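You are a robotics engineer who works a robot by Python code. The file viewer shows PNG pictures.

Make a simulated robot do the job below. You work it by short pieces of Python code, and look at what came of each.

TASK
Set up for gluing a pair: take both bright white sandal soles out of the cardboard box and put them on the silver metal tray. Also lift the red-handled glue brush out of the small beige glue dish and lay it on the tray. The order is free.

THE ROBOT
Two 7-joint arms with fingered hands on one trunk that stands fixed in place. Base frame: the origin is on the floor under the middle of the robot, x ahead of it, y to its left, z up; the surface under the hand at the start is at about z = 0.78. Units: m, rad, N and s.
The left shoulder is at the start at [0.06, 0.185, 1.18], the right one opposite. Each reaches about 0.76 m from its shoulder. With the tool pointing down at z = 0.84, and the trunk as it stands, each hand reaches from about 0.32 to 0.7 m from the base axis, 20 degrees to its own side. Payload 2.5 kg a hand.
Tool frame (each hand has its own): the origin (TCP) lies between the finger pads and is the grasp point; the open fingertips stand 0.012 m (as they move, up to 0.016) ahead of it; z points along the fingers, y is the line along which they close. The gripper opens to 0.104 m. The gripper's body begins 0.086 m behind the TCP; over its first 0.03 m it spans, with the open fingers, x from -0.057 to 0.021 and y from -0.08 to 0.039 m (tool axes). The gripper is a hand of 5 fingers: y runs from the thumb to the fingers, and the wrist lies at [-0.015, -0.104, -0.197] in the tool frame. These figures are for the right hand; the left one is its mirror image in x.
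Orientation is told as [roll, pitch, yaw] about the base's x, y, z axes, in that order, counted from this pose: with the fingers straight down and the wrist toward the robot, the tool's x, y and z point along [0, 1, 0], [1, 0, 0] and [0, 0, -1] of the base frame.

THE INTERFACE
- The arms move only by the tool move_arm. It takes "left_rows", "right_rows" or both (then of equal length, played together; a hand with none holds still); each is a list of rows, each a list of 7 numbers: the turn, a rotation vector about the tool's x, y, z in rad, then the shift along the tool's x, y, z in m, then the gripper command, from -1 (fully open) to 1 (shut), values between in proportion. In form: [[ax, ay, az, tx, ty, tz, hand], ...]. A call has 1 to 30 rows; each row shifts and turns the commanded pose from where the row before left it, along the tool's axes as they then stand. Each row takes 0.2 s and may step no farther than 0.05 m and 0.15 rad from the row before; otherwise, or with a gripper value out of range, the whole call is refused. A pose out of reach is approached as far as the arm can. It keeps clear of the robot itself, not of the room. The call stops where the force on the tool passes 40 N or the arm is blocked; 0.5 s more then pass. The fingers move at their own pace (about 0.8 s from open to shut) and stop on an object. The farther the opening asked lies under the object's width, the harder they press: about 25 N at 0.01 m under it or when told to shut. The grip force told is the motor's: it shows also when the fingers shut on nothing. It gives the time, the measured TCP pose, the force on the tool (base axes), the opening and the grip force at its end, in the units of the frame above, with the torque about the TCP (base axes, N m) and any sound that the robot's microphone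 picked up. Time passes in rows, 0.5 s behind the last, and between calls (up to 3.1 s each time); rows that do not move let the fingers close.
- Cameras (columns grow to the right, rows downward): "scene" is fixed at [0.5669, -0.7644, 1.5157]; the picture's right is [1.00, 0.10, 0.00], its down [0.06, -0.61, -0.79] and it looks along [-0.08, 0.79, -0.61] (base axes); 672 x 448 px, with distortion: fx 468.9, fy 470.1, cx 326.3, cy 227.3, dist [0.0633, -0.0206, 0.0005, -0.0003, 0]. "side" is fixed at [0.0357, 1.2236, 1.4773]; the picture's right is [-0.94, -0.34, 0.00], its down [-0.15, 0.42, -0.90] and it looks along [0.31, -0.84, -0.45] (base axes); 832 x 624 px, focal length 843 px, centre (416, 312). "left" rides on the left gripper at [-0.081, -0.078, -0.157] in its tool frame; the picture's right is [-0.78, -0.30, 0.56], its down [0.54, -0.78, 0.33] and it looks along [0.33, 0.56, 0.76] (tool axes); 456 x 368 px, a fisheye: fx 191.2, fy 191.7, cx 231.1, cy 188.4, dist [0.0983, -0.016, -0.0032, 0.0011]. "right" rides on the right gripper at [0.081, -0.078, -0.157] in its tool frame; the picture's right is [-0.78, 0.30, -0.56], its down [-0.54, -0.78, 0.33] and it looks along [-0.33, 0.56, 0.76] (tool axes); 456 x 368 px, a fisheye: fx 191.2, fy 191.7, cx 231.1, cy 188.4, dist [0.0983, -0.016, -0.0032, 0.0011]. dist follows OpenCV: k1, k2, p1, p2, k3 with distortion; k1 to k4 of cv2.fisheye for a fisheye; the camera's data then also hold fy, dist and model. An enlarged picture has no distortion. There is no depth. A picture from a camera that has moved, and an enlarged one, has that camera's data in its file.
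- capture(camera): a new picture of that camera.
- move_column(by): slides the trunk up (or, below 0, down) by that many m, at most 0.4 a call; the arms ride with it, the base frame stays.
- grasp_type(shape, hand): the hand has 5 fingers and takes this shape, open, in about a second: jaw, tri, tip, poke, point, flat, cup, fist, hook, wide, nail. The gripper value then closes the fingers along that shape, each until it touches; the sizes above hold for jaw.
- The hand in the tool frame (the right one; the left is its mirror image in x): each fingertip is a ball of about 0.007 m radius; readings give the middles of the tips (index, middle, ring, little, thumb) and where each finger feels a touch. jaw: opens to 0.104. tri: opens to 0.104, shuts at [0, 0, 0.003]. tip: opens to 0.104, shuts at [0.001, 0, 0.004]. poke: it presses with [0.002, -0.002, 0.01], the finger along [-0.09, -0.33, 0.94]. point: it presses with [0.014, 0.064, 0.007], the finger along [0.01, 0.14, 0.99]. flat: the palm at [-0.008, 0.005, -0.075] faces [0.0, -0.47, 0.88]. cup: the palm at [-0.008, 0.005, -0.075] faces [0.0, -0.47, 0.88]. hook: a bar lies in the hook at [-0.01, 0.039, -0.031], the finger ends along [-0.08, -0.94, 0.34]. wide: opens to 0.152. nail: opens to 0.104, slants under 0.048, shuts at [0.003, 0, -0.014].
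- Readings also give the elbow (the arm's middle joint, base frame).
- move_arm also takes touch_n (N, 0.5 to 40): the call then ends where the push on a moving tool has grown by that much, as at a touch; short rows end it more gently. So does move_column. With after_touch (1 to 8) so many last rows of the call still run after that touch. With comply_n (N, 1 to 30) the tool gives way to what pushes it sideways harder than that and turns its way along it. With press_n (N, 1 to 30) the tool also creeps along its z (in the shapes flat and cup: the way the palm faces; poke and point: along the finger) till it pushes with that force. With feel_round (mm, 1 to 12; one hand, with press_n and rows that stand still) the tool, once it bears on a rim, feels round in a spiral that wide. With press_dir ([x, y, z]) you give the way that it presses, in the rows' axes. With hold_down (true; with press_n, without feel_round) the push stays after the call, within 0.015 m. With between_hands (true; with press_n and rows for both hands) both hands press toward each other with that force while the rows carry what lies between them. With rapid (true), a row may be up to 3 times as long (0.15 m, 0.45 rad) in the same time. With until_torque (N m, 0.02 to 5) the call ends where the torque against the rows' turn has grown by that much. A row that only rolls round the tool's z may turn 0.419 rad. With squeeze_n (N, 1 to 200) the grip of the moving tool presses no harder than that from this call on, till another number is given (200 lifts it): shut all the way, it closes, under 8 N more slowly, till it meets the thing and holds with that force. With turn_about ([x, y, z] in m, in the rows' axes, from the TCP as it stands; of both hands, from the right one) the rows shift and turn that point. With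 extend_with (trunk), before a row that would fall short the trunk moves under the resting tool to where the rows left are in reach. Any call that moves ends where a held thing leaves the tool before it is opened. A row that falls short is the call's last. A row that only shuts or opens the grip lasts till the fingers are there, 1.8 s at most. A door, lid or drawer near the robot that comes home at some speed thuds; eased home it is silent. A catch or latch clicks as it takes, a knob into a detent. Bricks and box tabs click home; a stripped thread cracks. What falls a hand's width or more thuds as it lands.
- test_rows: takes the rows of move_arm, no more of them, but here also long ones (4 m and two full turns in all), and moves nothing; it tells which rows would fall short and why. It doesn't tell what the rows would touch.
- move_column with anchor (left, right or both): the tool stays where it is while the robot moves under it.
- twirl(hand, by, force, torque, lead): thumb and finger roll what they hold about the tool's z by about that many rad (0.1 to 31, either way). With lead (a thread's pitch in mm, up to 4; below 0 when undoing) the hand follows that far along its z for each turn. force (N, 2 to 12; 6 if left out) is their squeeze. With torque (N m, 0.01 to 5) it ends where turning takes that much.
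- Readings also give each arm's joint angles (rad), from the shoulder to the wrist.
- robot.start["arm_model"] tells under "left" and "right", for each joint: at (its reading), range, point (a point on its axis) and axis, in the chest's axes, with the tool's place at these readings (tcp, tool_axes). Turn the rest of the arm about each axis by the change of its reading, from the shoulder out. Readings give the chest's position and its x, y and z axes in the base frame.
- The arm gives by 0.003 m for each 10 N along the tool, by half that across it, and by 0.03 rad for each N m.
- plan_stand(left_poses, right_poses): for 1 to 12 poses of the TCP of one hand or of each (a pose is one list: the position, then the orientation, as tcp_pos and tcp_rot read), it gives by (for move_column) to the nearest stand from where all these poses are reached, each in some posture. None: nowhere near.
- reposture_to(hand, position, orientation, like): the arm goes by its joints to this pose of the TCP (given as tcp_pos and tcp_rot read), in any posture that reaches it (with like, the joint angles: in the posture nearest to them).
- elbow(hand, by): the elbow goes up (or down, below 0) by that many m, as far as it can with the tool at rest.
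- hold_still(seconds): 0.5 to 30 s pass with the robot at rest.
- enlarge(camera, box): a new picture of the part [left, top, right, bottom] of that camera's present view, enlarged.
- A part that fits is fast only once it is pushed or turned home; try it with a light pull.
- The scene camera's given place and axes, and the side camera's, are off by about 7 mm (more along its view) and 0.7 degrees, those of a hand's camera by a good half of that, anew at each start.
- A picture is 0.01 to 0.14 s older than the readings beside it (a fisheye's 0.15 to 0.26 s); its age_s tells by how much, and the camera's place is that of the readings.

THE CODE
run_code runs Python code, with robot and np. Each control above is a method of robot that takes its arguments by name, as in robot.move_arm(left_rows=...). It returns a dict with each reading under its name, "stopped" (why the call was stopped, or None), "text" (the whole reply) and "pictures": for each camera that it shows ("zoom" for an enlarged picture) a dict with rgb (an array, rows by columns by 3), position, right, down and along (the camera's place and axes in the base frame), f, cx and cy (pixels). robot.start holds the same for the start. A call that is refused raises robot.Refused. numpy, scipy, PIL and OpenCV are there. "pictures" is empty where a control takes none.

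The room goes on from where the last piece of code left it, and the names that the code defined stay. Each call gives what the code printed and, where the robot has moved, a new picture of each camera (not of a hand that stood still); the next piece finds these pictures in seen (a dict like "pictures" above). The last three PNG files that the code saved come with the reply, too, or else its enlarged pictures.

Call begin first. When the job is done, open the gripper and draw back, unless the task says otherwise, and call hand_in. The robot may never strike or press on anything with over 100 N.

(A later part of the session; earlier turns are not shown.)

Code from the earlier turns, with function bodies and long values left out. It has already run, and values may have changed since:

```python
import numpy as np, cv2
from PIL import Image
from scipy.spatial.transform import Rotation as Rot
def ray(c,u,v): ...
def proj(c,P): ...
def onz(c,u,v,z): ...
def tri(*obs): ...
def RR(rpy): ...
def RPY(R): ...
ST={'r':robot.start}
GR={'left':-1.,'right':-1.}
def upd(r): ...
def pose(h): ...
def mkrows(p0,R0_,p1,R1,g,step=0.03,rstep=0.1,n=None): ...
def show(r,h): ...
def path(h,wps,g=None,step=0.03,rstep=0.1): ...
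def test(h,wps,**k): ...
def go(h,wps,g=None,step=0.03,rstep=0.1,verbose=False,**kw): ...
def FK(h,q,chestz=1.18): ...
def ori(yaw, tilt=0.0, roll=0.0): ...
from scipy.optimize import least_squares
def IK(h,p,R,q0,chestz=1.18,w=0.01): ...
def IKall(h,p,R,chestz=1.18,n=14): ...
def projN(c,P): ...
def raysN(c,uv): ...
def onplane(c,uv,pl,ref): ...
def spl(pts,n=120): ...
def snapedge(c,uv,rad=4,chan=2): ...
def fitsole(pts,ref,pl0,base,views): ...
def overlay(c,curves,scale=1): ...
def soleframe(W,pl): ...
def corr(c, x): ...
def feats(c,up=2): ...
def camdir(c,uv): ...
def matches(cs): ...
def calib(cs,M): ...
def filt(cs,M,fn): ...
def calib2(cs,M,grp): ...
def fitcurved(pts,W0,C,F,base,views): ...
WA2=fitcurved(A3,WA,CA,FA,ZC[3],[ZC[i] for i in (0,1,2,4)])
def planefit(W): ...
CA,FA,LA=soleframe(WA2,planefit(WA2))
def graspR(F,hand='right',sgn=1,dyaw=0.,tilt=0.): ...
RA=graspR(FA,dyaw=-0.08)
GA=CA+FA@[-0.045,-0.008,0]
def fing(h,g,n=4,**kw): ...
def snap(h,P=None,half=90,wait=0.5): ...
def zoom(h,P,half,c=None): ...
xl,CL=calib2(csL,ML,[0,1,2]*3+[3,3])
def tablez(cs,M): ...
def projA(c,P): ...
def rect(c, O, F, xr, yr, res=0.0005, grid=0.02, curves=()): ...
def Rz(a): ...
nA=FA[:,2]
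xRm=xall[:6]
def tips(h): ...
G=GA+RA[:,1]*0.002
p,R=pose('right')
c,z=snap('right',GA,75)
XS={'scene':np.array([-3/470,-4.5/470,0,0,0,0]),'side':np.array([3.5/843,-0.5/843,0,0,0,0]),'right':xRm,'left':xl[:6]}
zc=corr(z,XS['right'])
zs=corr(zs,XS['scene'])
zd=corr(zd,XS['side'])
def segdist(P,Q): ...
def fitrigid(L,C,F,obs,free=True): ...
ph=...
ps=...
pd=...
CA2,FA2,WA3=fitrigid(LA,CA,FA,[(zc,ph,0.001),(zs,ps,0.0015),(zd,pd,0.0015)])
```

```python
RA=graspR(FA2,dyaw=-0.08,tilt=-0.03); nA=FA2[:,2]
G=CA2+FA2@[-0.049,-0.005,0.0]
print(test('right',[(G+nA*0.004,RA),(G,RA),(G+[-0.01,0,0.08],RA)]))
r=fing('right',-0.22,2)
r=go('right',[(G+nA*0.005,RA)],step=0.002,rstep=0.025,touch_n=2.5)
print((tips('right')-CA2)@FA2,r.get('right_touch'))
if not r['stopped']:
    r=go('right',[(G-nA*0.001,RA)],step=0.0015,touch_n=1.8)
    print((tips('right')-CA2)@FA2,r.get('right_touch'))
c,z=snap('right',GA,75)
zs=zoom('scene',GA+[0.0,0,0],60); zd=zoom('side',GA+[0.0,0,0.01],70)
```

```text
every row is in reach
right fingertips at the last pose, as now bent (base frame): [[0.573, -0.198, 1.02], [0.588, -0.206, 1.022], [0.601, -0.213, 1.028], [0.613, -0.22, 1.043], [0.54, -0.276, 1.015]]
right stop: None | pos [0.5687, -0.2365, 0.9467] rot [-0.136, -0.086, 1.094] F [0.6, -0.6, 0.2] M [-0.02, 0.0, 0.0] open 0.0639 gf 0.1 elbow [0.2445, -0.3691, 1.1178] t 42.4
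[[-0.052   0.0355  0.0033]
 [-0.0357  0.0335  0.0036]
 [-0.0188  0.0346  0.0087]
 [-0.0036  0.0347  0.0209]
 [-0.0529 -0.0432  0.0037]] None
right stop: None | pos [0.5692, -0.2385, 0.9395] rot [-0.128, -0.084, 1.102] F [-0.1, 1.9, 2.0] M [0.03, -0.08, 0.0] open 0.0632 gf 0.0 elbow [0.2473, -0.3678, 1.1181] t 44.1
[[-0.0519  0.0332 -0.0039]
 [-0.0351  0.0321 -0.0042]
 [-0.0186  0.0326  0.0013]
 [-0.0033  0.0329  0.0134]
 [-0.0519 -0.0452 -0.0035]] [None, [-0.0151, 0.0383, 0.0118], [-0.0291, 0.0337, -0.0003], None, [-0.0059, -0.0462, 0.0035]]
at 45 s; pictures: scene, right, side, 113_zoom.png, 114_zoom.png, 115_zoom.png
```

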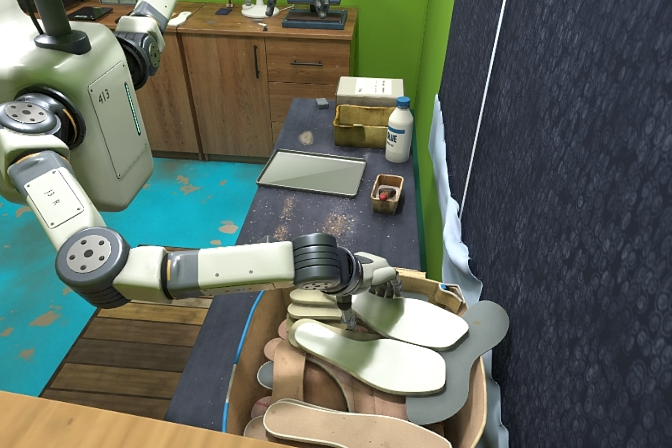

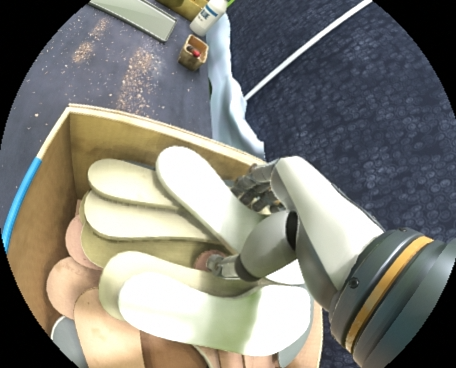

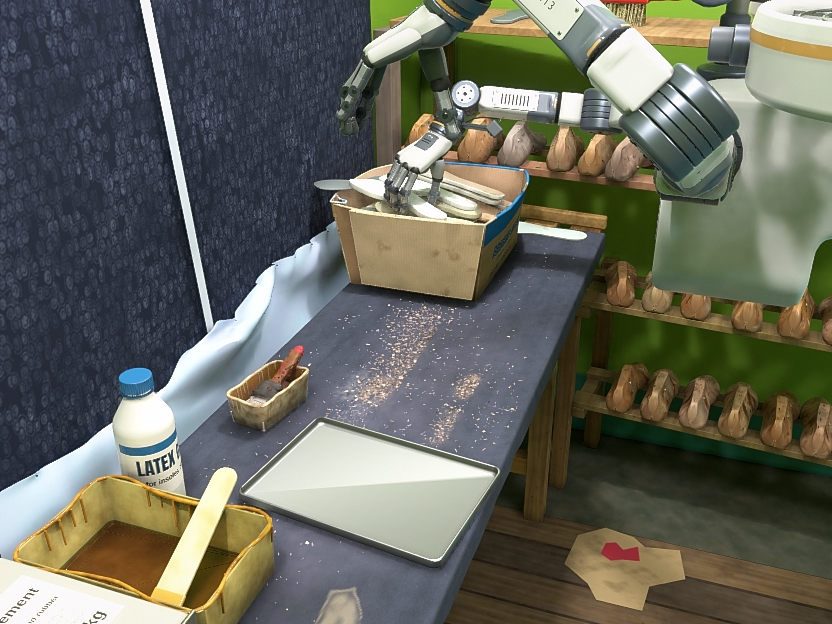

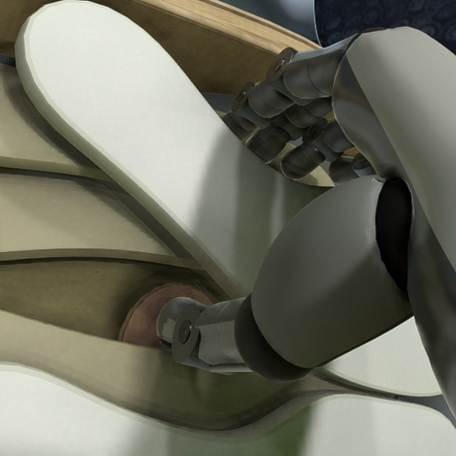

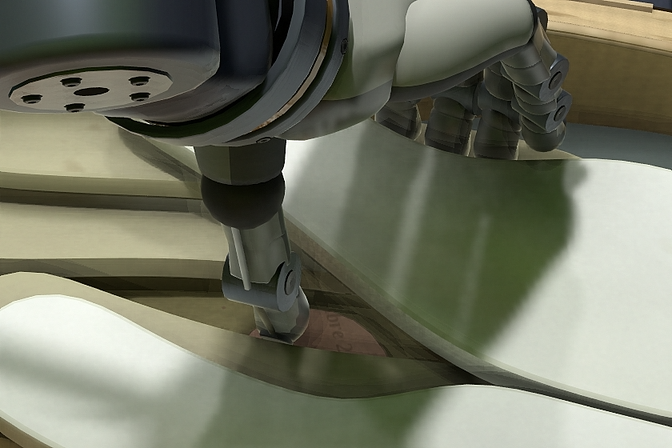

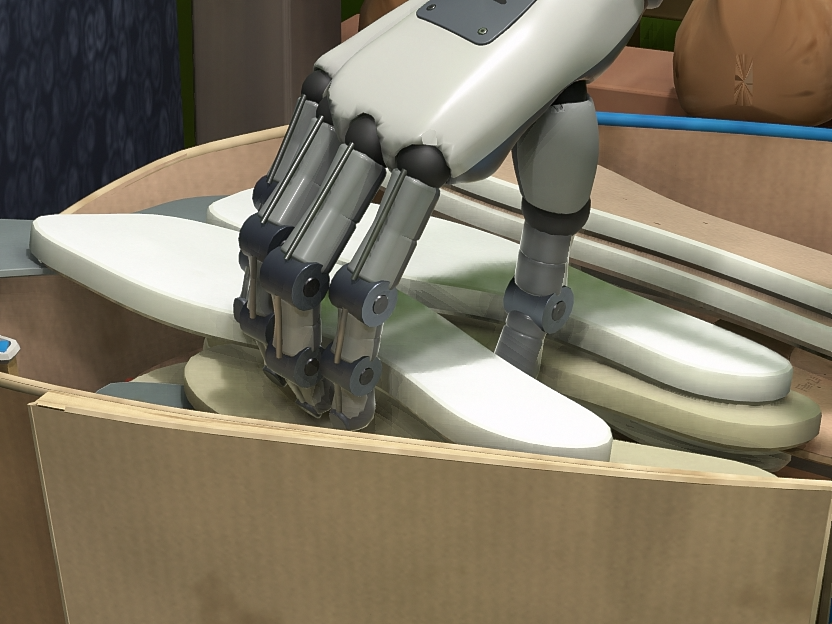

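```python
p,R=pose('right')
r=go('right',[(p+nA*0.001+R[:,1]*0.003,None)],step=0.002)
r=fing('right',0.0,2,squeeze_n=10); show(r,'right'); print(r['right_fingertips'],r.get('right_touch'))
r=fing('right',1.0,4,squeeze_n=10); show(r,'right'); print(r['right_fingertips'],r.get('right_touch'))
c,z=snap('right',GA,75)
zs=zoom('scene',GA+[0.0,0,0],60); zd=zoom('side',GA+[0.0,0,0.01],70)
```

```text
right stop: None | pos [0.5697, -0.2369, 0.9402] rot [-0.127, -0.086, 1.101] F [-0.5, 0.5, 0.3] M [0.02, 0.02, -0.01] open 0.0633 gf 0.0 elbow [0.2445, -0.3685, 1.1127] t 45.7
right stop: None | pos [0.5697, -0.2367, 0.9404] rot [-0.13, -0.086, 1.098] F [0.0, 0.3, 1.1] M [0.03, -0.04, -0.02] open 0.0519 gf 0.0 elbow [0.2445, -0.3685, 1.1127] t 47.0
[[0.0062, 0.033, 0.0038], [-0.0105, 0.033, 0.0036], [-0.0275, 0.0331, 0.0], [-0.0425, 0.0366, -0.0123], [0.0004, -0.0344, 0.0031]] [None, [-0.0146, 0.0321, 0.0127], None, None, None]
right stop: None | pos [0.5698, -0.2373, 0.941] rot [-0.13, -0.088, 1.098] F [-0.7, -0.1, 1.4] M [-0.03, -0.06, 0.03] open 0.0433 gf 10.0 elbow [0.2452, -0.3666, 1.1128] t 48.4
[[0.0066, 0.026, 0.0039], [-0.0106, 0.0275, 0.0049], [-0.0274, 0.0321, -0.0006], [-0.0432, 0.0233, -0.0118], [0.0015, -0.0322, 0.0025]] [[0.0068, 0.0222, 0.0029], [-0.0133, 0.024, 0.0062], [-0.0281, 0.0266, 0.0006], [-0.0466, 0.0257, -0.0051], [-0.001, -0.0273, 0.003]]
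at 49 s; pictures: scene, right, side, 122_zoom.png, 123_zoom.png, 124_zoom.png
```

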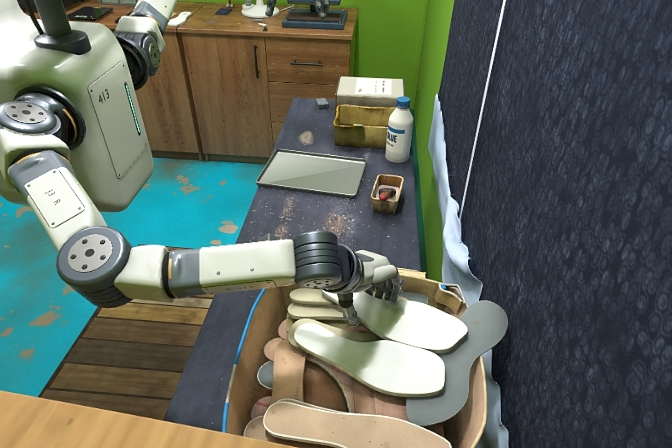

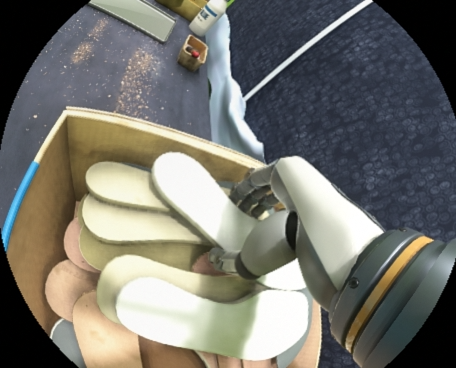

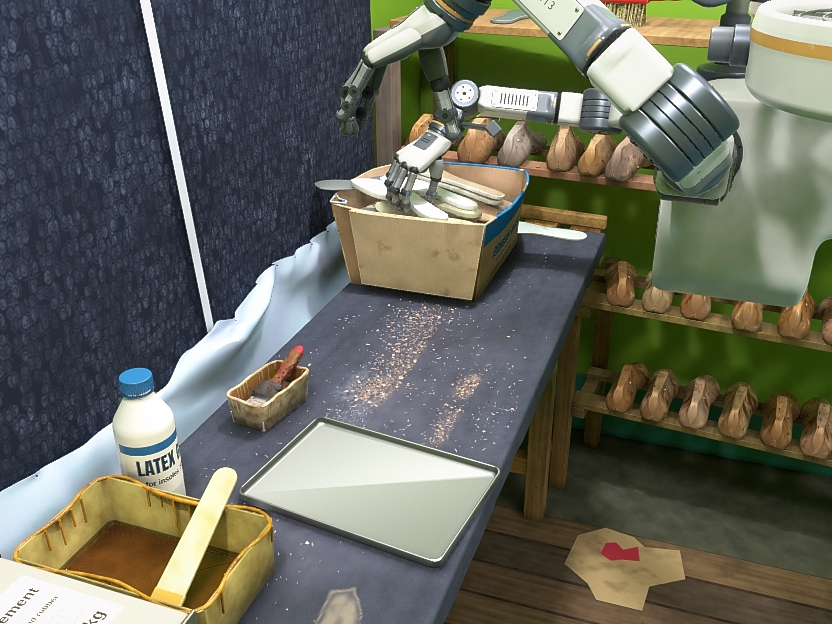

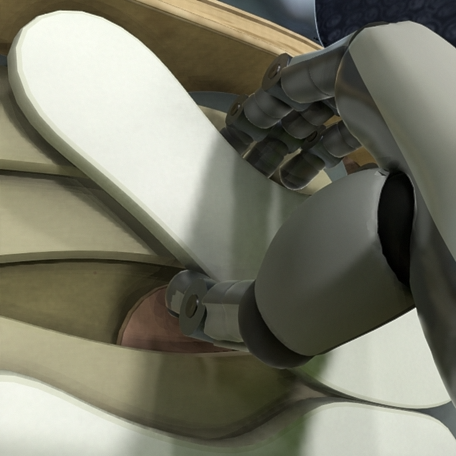

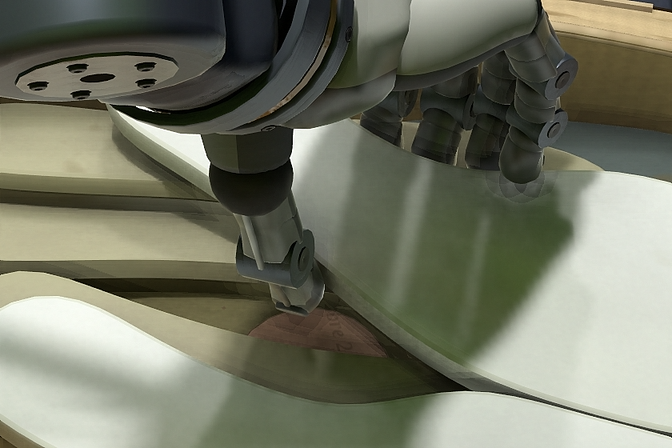

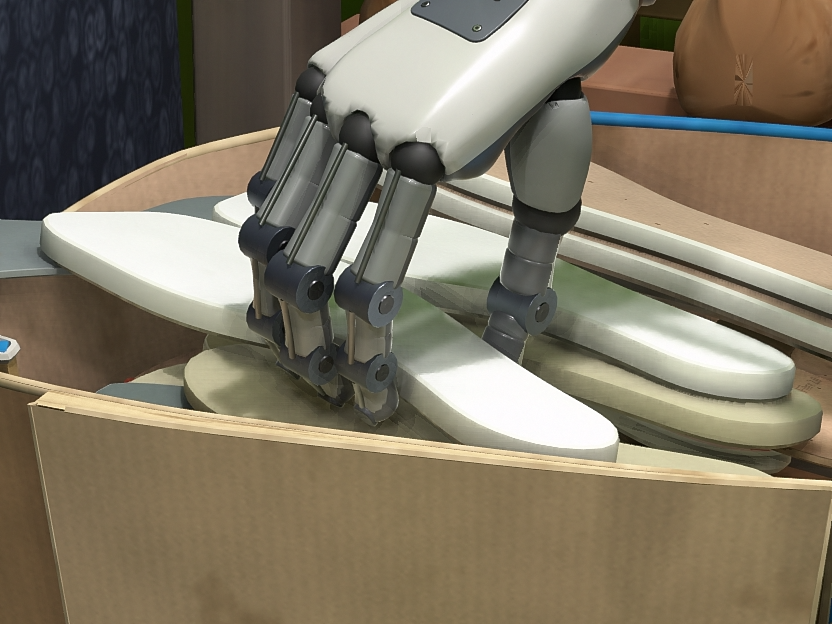

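```python
p,R=pose('right')
r=go('right',[(p+[0,0,0.025],None)],step=0.004); print(r['right_fingertips'],r.get('right_touch'))
r=upd(robot.hold_still(seconds=1.0)); print(r.get('right_mean force'),r['right_force'],r['right_moment'])
c,z=snap('right',GA,75,wait=0)
zs=zoom('scene',GA+[0.02,0,0],100); zd=zoom('side',GA+[0.0,0,0.02],90)
```

```text
right stop: None | pos [0.5694, -0.2375, 0.9649] rot [-0.128, -0.086, 1.099] F [0.1, -0.3, -0.2] M [0.06, 0.05, 0.01] open 0.0435 gf 10.4 elbow [0.2486, -0.3697, 1.1234] t 50.8
[[0.0066, 0.026, 0.0039], [-0.0106, 0.0275, 0.0049], [-0.0274, 0.0321, -0.0006], [-0.0432, 0.0233, -0.0118], [0.0015, -0.0322, 0.0025]] [[0.0067, 0.0218, 0.0024], [-0.0114, 0.0231, 0.0038], [-0.0288, 0.0254, 0.0008], None, [-0.0004, -0.0271, 0.0033]]
[-0.07, -0.04, -0.36] [0.0, -0.5, -0.9] [-0.01, 0.06, 0.01]
at 52 s; pictures: scene, right, side, 129_zoom.png, 130_zoom.png, 131_zoom.png
```

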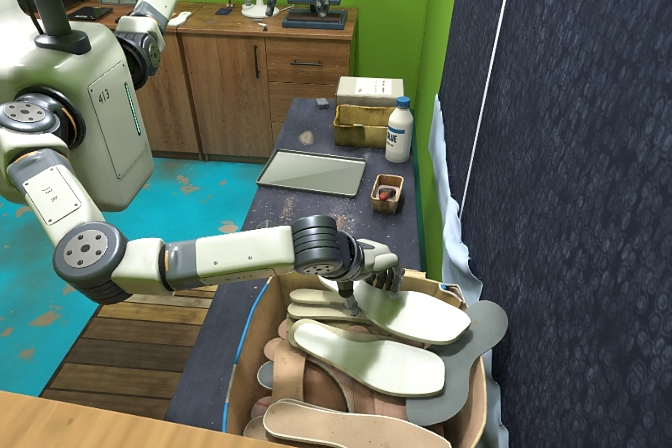

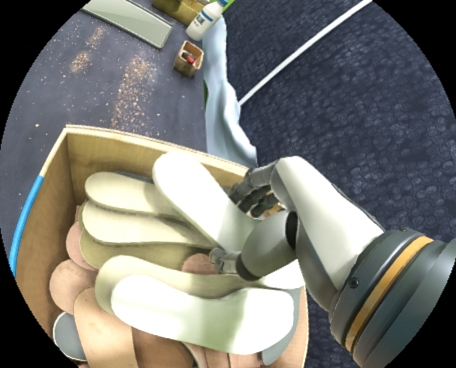

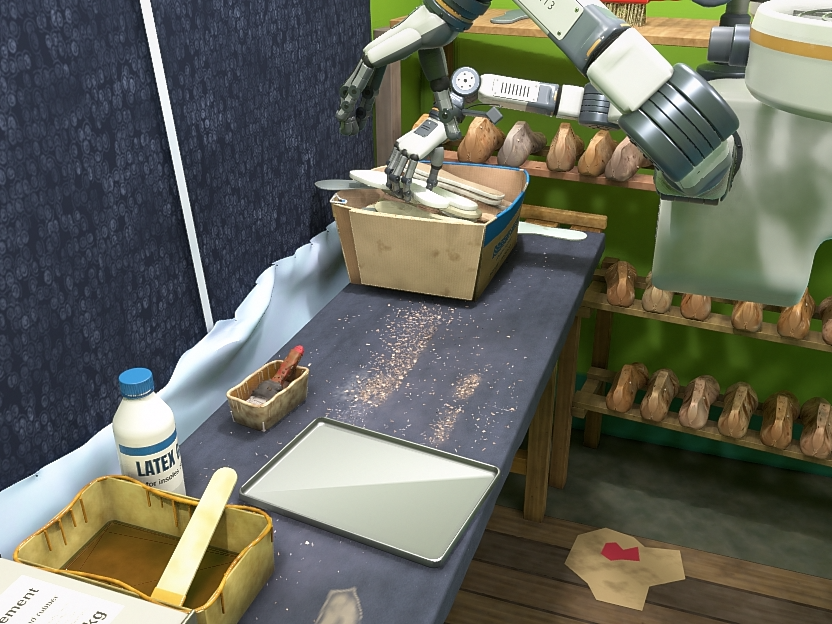

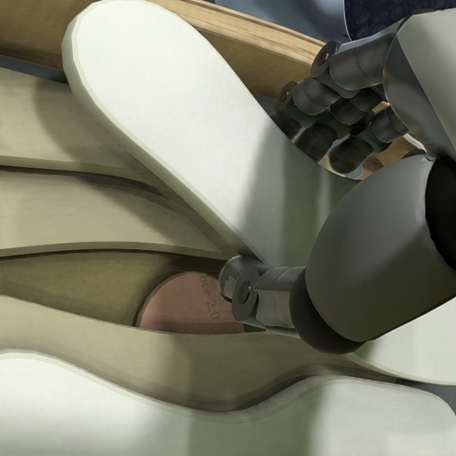

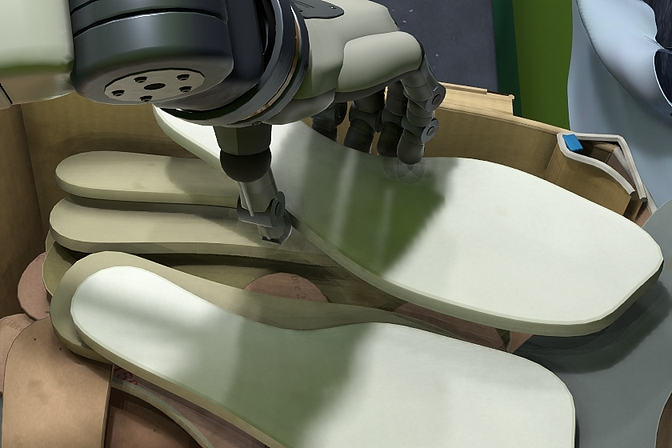

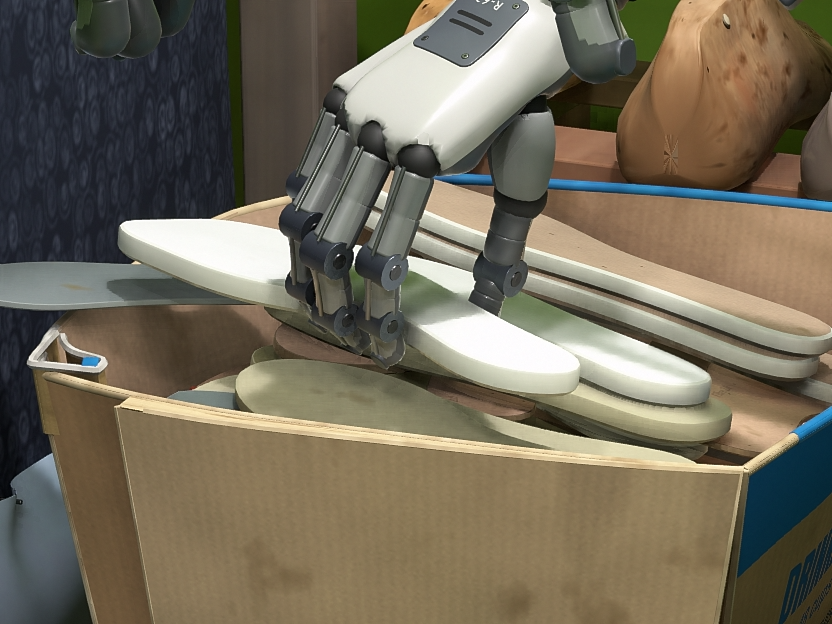

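```python
p,R=pose('right')
RH=ori(0.3,-0.03)
wp=[(p+[-0.02,0,0.07],None),([0.48,-0.08,1.03],ori(0.8,-0.05)),([0.42,0.09,1.02],RH),([0.42,0.09,0.84],RH),([0.42,0.09,0.79],RH)]
print(test('right',wp))
r=go('right',wp[:1],step=0.012)
r=go('right',wp[1:3],step=0.02,rstep=0.06); print(r['right_fingertips'],r.get('right_touch'),r['right_joint angles'])
```

```text
every row is in reach
right fingertips at the last pose, as now bent (base frame): [[0.442, 0.104, 0.787], [0.449, 0.089, 0.787], [0.457, 0.075, 0.792], [0.454, 0.057, 0.804], [0.388, 0.081, 0.788]]
right stop: None | pos [0.5508, -0.2375, 1.0332] rot [-0.129, -0.085, 1.099] F [0.8, -0.6, -0.7] M [0.0, 0.03, -0.03] open 0.0433 gf 10.6 elbow [0.2373, -0.3846, 1.1509] t 53.7
right stop: None | pos [0.4186, 0.0917, 1.0227] rot [-0.025, 0.004, 0.305] F [0.1, -0.6, 0.0] M [0.0, 0.01, 0.01] open 0.043 gf 9.7 elbow [0.3283, -0.1988, 1.1586] t 58.0
[[0.0066, 0.026, 0.0039], [-0.0106, 0.0275, 0.0049], [-0.0276, 0.0307, 0.0], [-0.0432, 0.0233, -0.0118], [0.0011, -0.0321, 0.0041]] [[0.0068, 0.0228, 0.0022], [-0.0124, 0.023, 0.0033], [-0.0278, 0.0258, 0.0004], None, [-0.0003, -0.0268, 0.0033]] [1.489, 0.138, -1.33, 1.827, 0.915, -1.663, 1.25]
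at 58 s; pictures: scene, right, side
```

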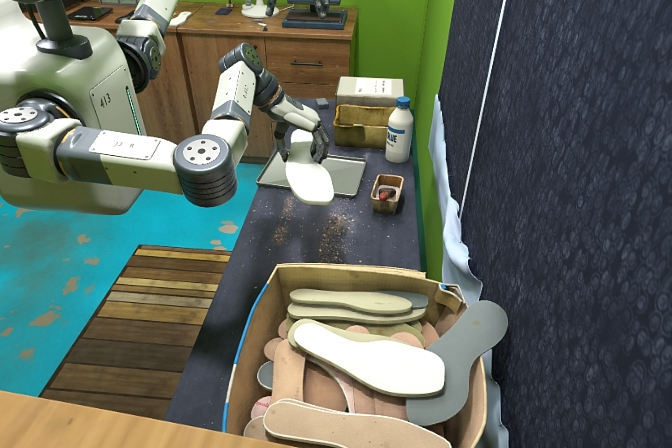

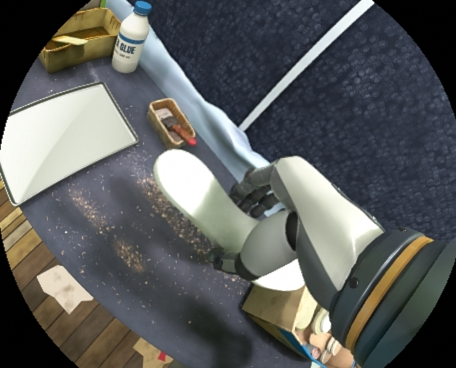

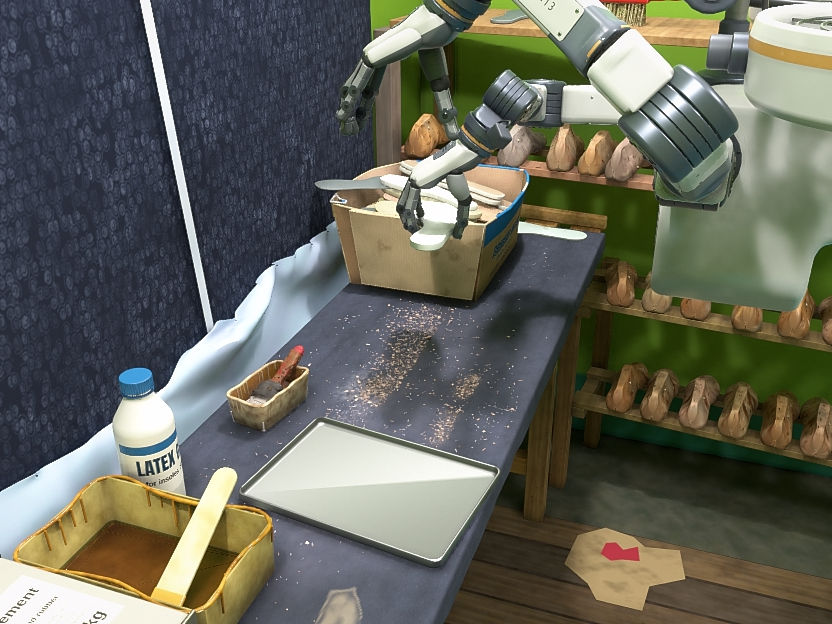

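```python
r=go('right',[([0.42,0.09,0.92],RH)],step=0.02)
r=go('right',[([0.42,0.09,0.825],RH)],step=0.02); print(r['right_fingertips'],r.get('right_touch'),r['right_joint angles'])
Pq=pose('right')[0]
c,z=snap('right',Pq,85)
zs=zoom('scene',Pq+[0.01,-0.03,0],70); zd=zoom('side',Pq+[0.0,-0.03,0.01],80)
```

```text
right stop: None | pos [0.4213, 0.0874, 0.9203] rot [-0.024, -0.004, 0.303] F [1.1, -0.3, -0.4] M [0.02, 0.03, -0.03] open 0.0428 gf 10.0 elbow [0.3165, -0.2112, 1.1051] t 59.6
right stop: None | pos [0.4185, 0.09, 0.825] rot [-0.033, -0.001, 0.301] F [-0.5, -0.2, -0.5] M [0.07, 0.04, 0.01] open 0.0428 gf 10.2 elbow [0.303, -0.2066, 1.0663] t 61.0
[[0.0066, 0.026, 0.0039], [-0.0106, 0.0275, 0.0049], [-0.0268, 0.0321, 0.0002], [-0.0432, 0.0233, -0.0118], [0.0011, -0.0321, 0.0041]] [[0.0066, 0.0223, 0.0013], [-0.0116, 0.0231, 0.0046], [-0.0275, 0.0262, 0.001], None, [-0.0009, -0.0283, 0.0023]] [1.133, 0.152, -1.688, 1.672, 0.468, -1.318, 1.391]
at 62 s; pictures: scene, right, side, 141_zoom.png, 142_zoom.png, 143_zoom.png
```

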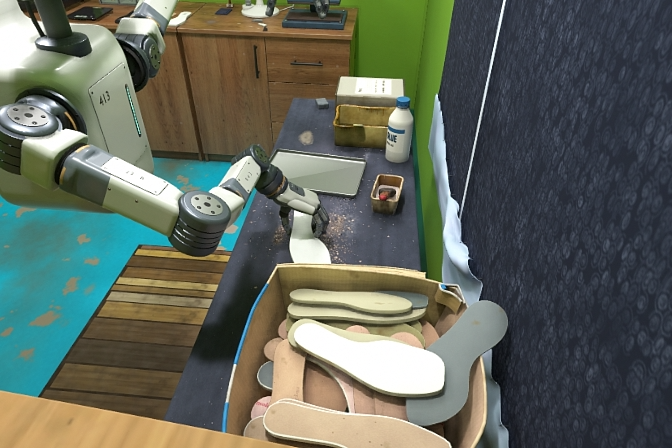

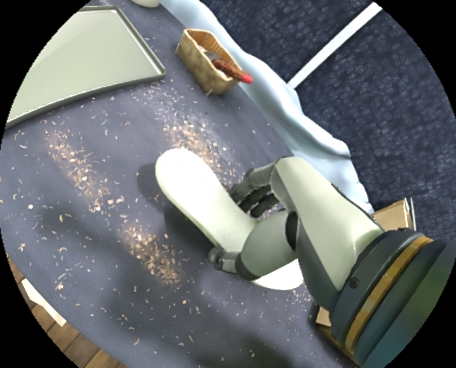

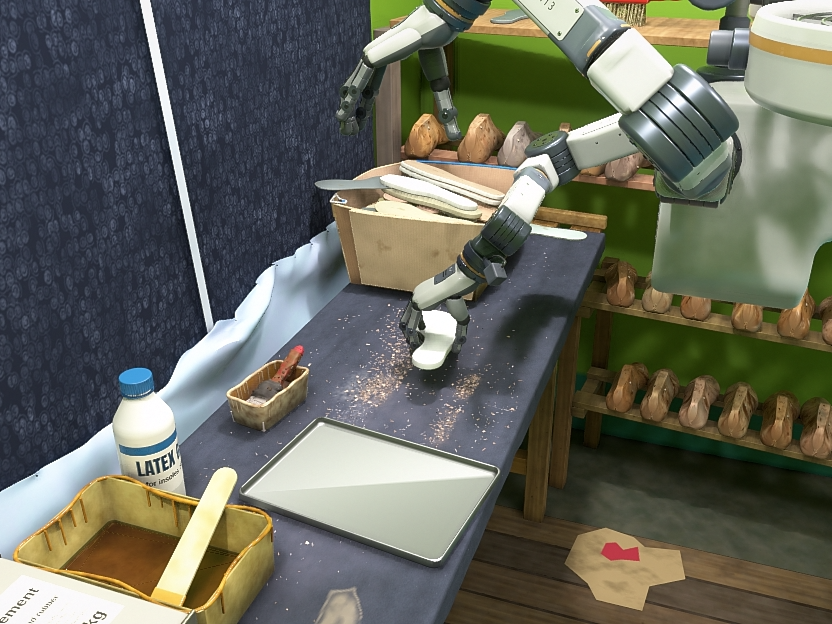

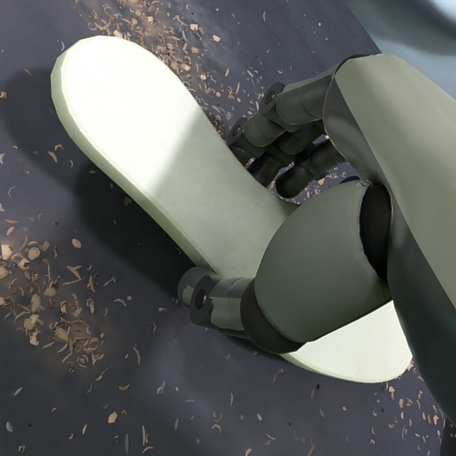

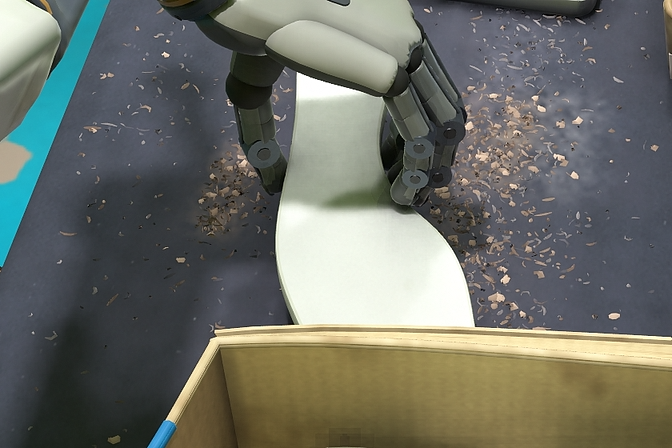

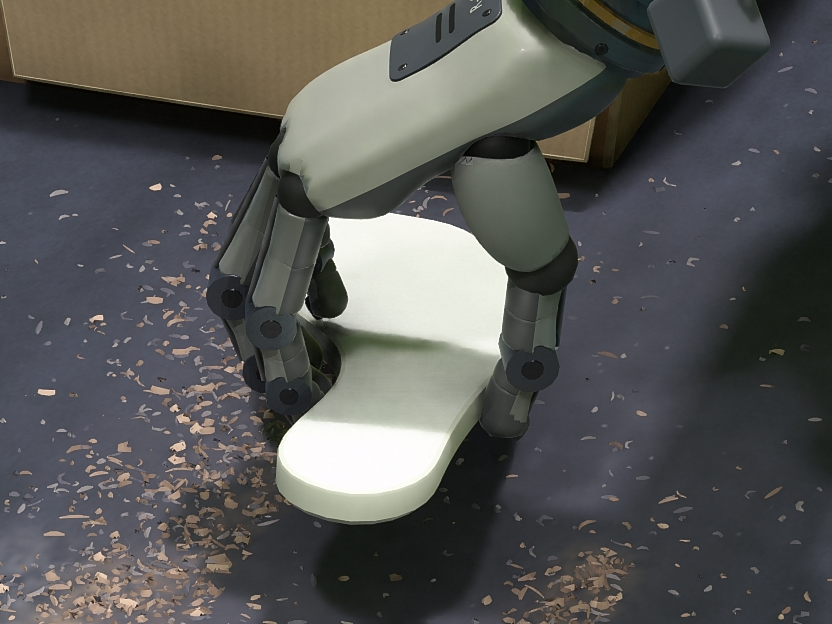

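```python
RH=ori(0.3,-0.0)
r=go('right',[([0.42,0.09,0.803],RH)],step=0.006,touch_n=2.5)
if not r['stopped']: r=go('right',[([0.42,0.09,0.785],RH)],step=0.002,touch_n=2.5)
print(r['right_fingertips'],r.get('right_touch'))
Pq=pose('right')[0]
zd=zoom('side',Pq+[0.0,-0.03,0.01],70)
```

```text
right stop: None | pos [0.4221, 0.0905, 0.8049] rot [-0.009, 0.0, 0.298] F [1.3, 0.0, -0.4] M [-0.01, 0.01, 0.02] open 0.0423 gf 9.7 elbow [0.297, -0.2052, 1.0552] t 62.8
right stop: stopped in row 8 (right hand): the force on the tool changed by as much as was asked; the commanded pose now lies on the row's line, as far along as the tool got | pos [0.4192, 0.0899, 0.793] rot [-0.005, 0.0, 0.297] F [0.1, -0.8, 0.3] M [-0.13, -0.05, 0.12] open 0.0423 gf 9.6 elbow [0.2944, -0.207, 1.0468] t 65.0
[[0.0066, 0.026, 0.0039], [-0.0106, 0.0275, 0.0049], [-0.0266, 0.0326, -0.0007], [-0.0432, 0.0233, -0.0118], [0.0005, -0.0325, 0.004]] [[0.0065, 0.0218, 0.0028], [-0.0121, 0.0228, 0.004], [-0.0279, 0.0265, 0.0011], [-0.0459, 0.0252, -0.0047], [-0.0012, -0.0271, 0.003]]
at 65 s; pictures: scene, right, side, 147_zoom.png
```

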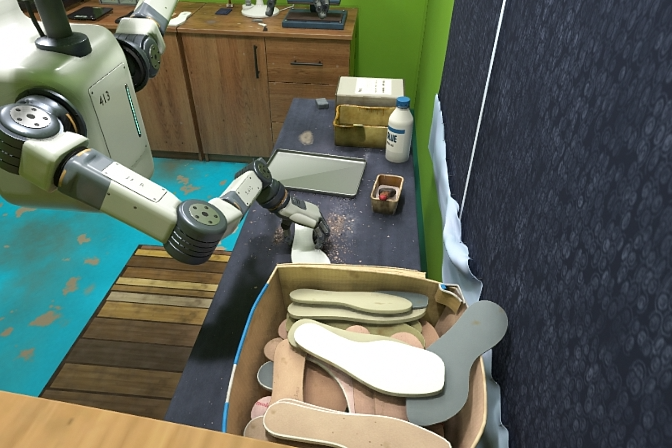

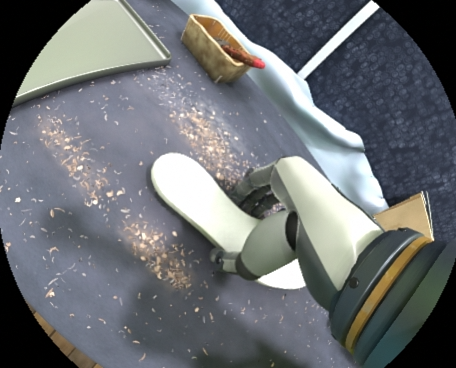

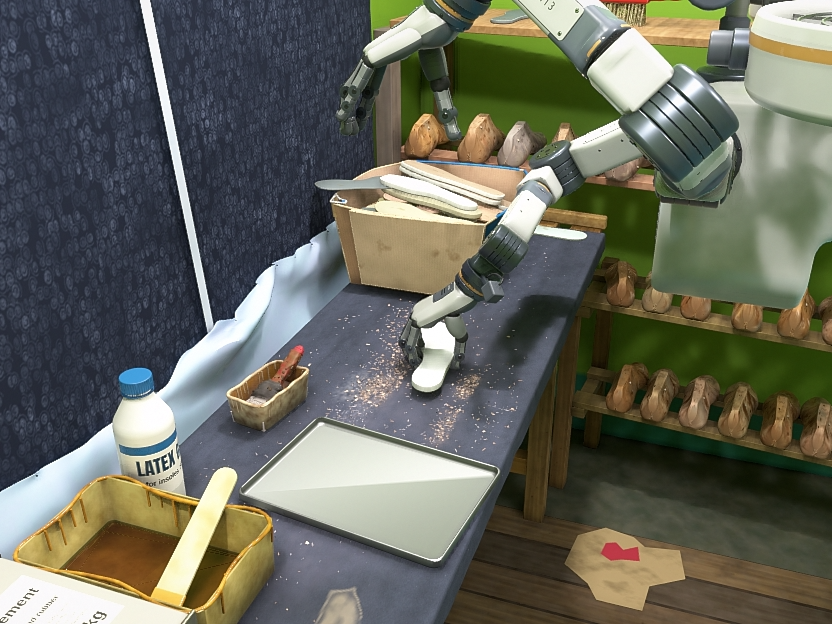

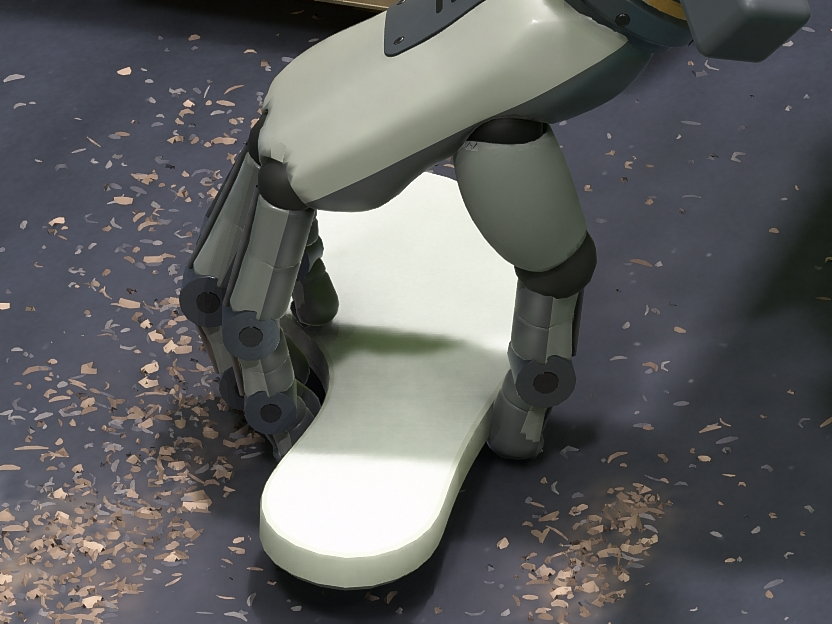

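```python
r=upd(robot.move_arm(right_rows=[[0,0,0,0,0,0,g] for g in (0.1,0.05,-0.05,-0.15,-0.3,-0.3)])); GR['right']=-0.3; show(r,'right'); print(r.get('right_touch'))
p,R=pose('right')
r=go('right',[(p+[0,0,0.03],None)],step=0.008)
wp=[([0.42,0.06,0.95],None),([0.43,-0.02,1.07],ori(0.6,-0.05)),([0.50,-0.30,1.10],ori(1.1,-0.15))]
print(test('right',wp))
r=go('right',wp,step=0.035)
VB=[snap('right',[0.58,-0.32,0.935],85)]
```

```text
right stop: None | pos [0.4192, 0.0899, 0.7929] rot [-0.003, 0.001, 0.294] F [0.8, -0.3, -0.2] M [-0.02, 0.0, 0.01] open 0.0677 gf 0.1 elbow [0.2939, -0.2092, 1.0467] t 67.3
None
right stop: None | pos [0.4193, 0.0897, 0.8217] rot [-0.003, 0.001, 0.294] F [0.0, 0.6, 0.5] M [0.01, -0.02, -0.01] open 0.0678 gf 0.1 elbow [0.3001, -0.2134, 1.0571] t 68.6
every row is in reach
right fingertips at the last pose, as now bent (base frame): [[0.515, -0.262, 1.094], [0.53, -0.269, 1.097], [0.545, -0.277, 1.103], [0.557, -0.281, 1.117], [0.483, -0.338, 1.096]]
right stop: None | pos [0.502, -0.3011, 1.0984] rot [-0.145, -0.002, 1.105] F [-1.0, 0.5, -0.1] M [0.01, 0.03, 0.0] open 0.0678 gf 0.1 elbow [0.2136, -0.4083, 1.1796] t 72.7
at 73 s; pictures: scene, right, side, 155_zoom.png
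```

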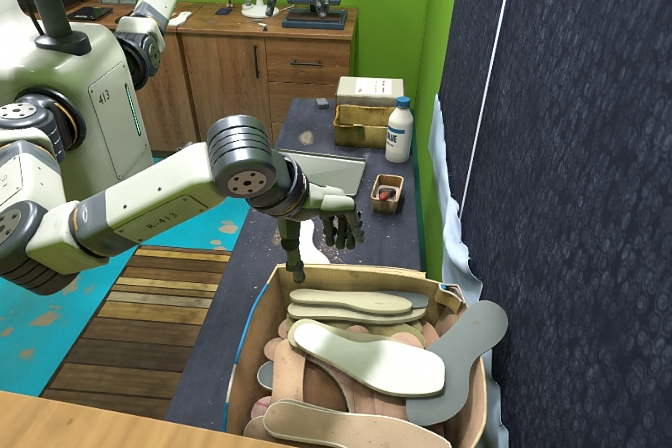

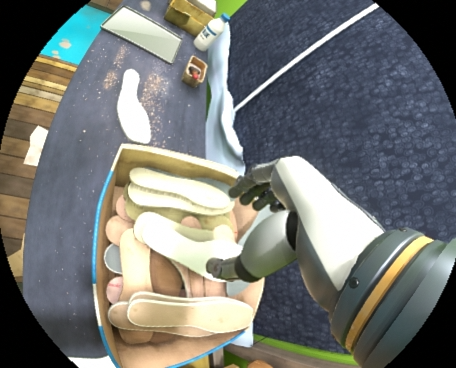

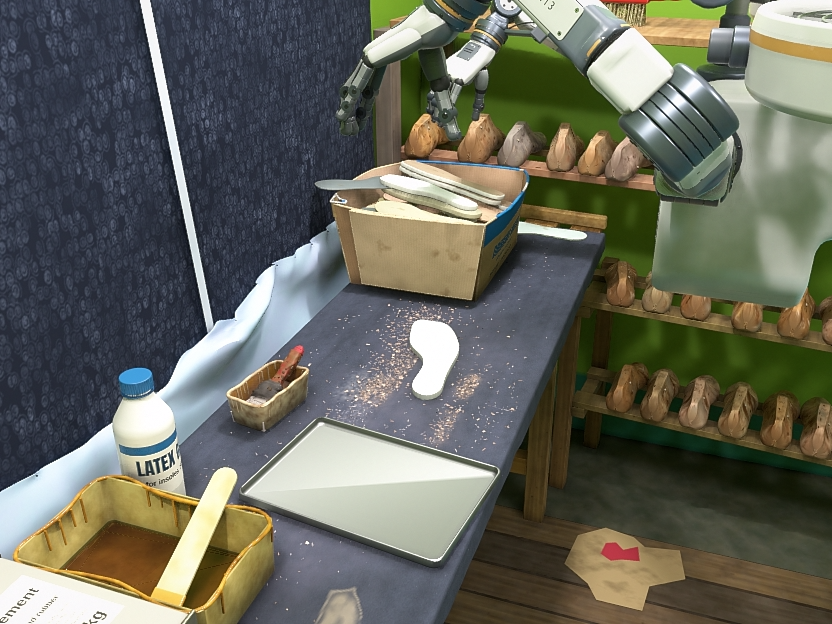

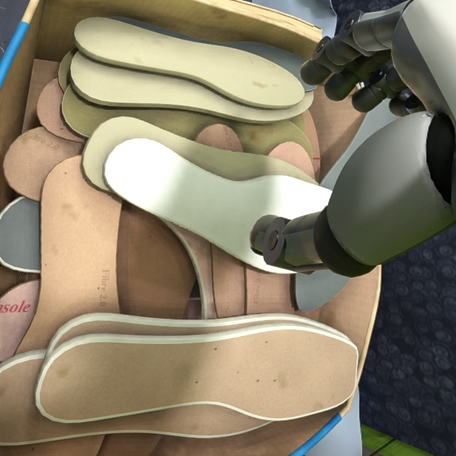

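```python
wp=[([0.46,0.20,1.02],ori(0.15,0)),([0.47,0.16,0.93],ori(0.3,0)),([0.42,0.09,0.88],ori(0.3,0)),([0.42,0.09,0.79],ori(0.3,0))]
print(test('left',wp))
r=go('left',wp[:2],step=0.035); print(r['left_joint angles'])
SO=np.array([0.43,0.05,0.788]); SF=Rz(0.3-np.pi/2)
c1,z1_=snap('left',SO,110); z1_=corr(z1_,XS['left'])
r=go('left',[([0.42,0.10,0.90],ori(0.3,0))]); print(r['left_joint angles'])
c2,z2_=snap('left',SO,120); z2_=corr(z2_,XS['left'])
ims=[rect(c,SO,SF,(-0.16,0.16),(-0.07,0.07),res=0.00025,grid=0.01) for c in (z1_,z2_)]
Image.fromarray(np.vstack(ims)).save('ov.png')
```

```text
left hand would fall short: row 3, 4 (row 3: joint 1, 2 at its end (1 is at the shoulder); short by 0.068 m and 0.0 rad; another posture of the arm reaches the last pose; with extend_with the robot looks for a place from which the rows are in reach)
left fingertips at the last pose, as now bent (base frame): [[0.476, 0.1, 0.786], [0.472, 0.117, 0.785], [0.468, 0.134, 0.789], [0.461, 0.147, 0.808], [0.363, 0.072, 0.787]]
left stop: None | pos [0.4682, 0.1579, 0.9295] rot [0.003, 0.0, 0.295] F [0.3, -0.7, -0.3] M [0.01, 0.01, -0.01] open 0.1037 gf 0.2 elbow [0.2648, 0.3277, 1.2793] t 75.8
[-1.052, 2.536, 0.714, 2.033, 0.981, -1.012, 1.93]
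left stop: None | pos [0.4467, 0.1312, 0.9149] rot [-0.008, 0.001, 0.299] F [-1.3, 0.1, -0.7] M [0.0, -0.02, -0.03] open 0.1037 gf 0.1 elbow [0.2791, 0.3188, 1.2626] t 77.1
[-1.157, 2.559, 0.812, 2.1, 0.913, -1.138, 2.039]
at 78 s; pictures: scene, left, side, ov.png
```

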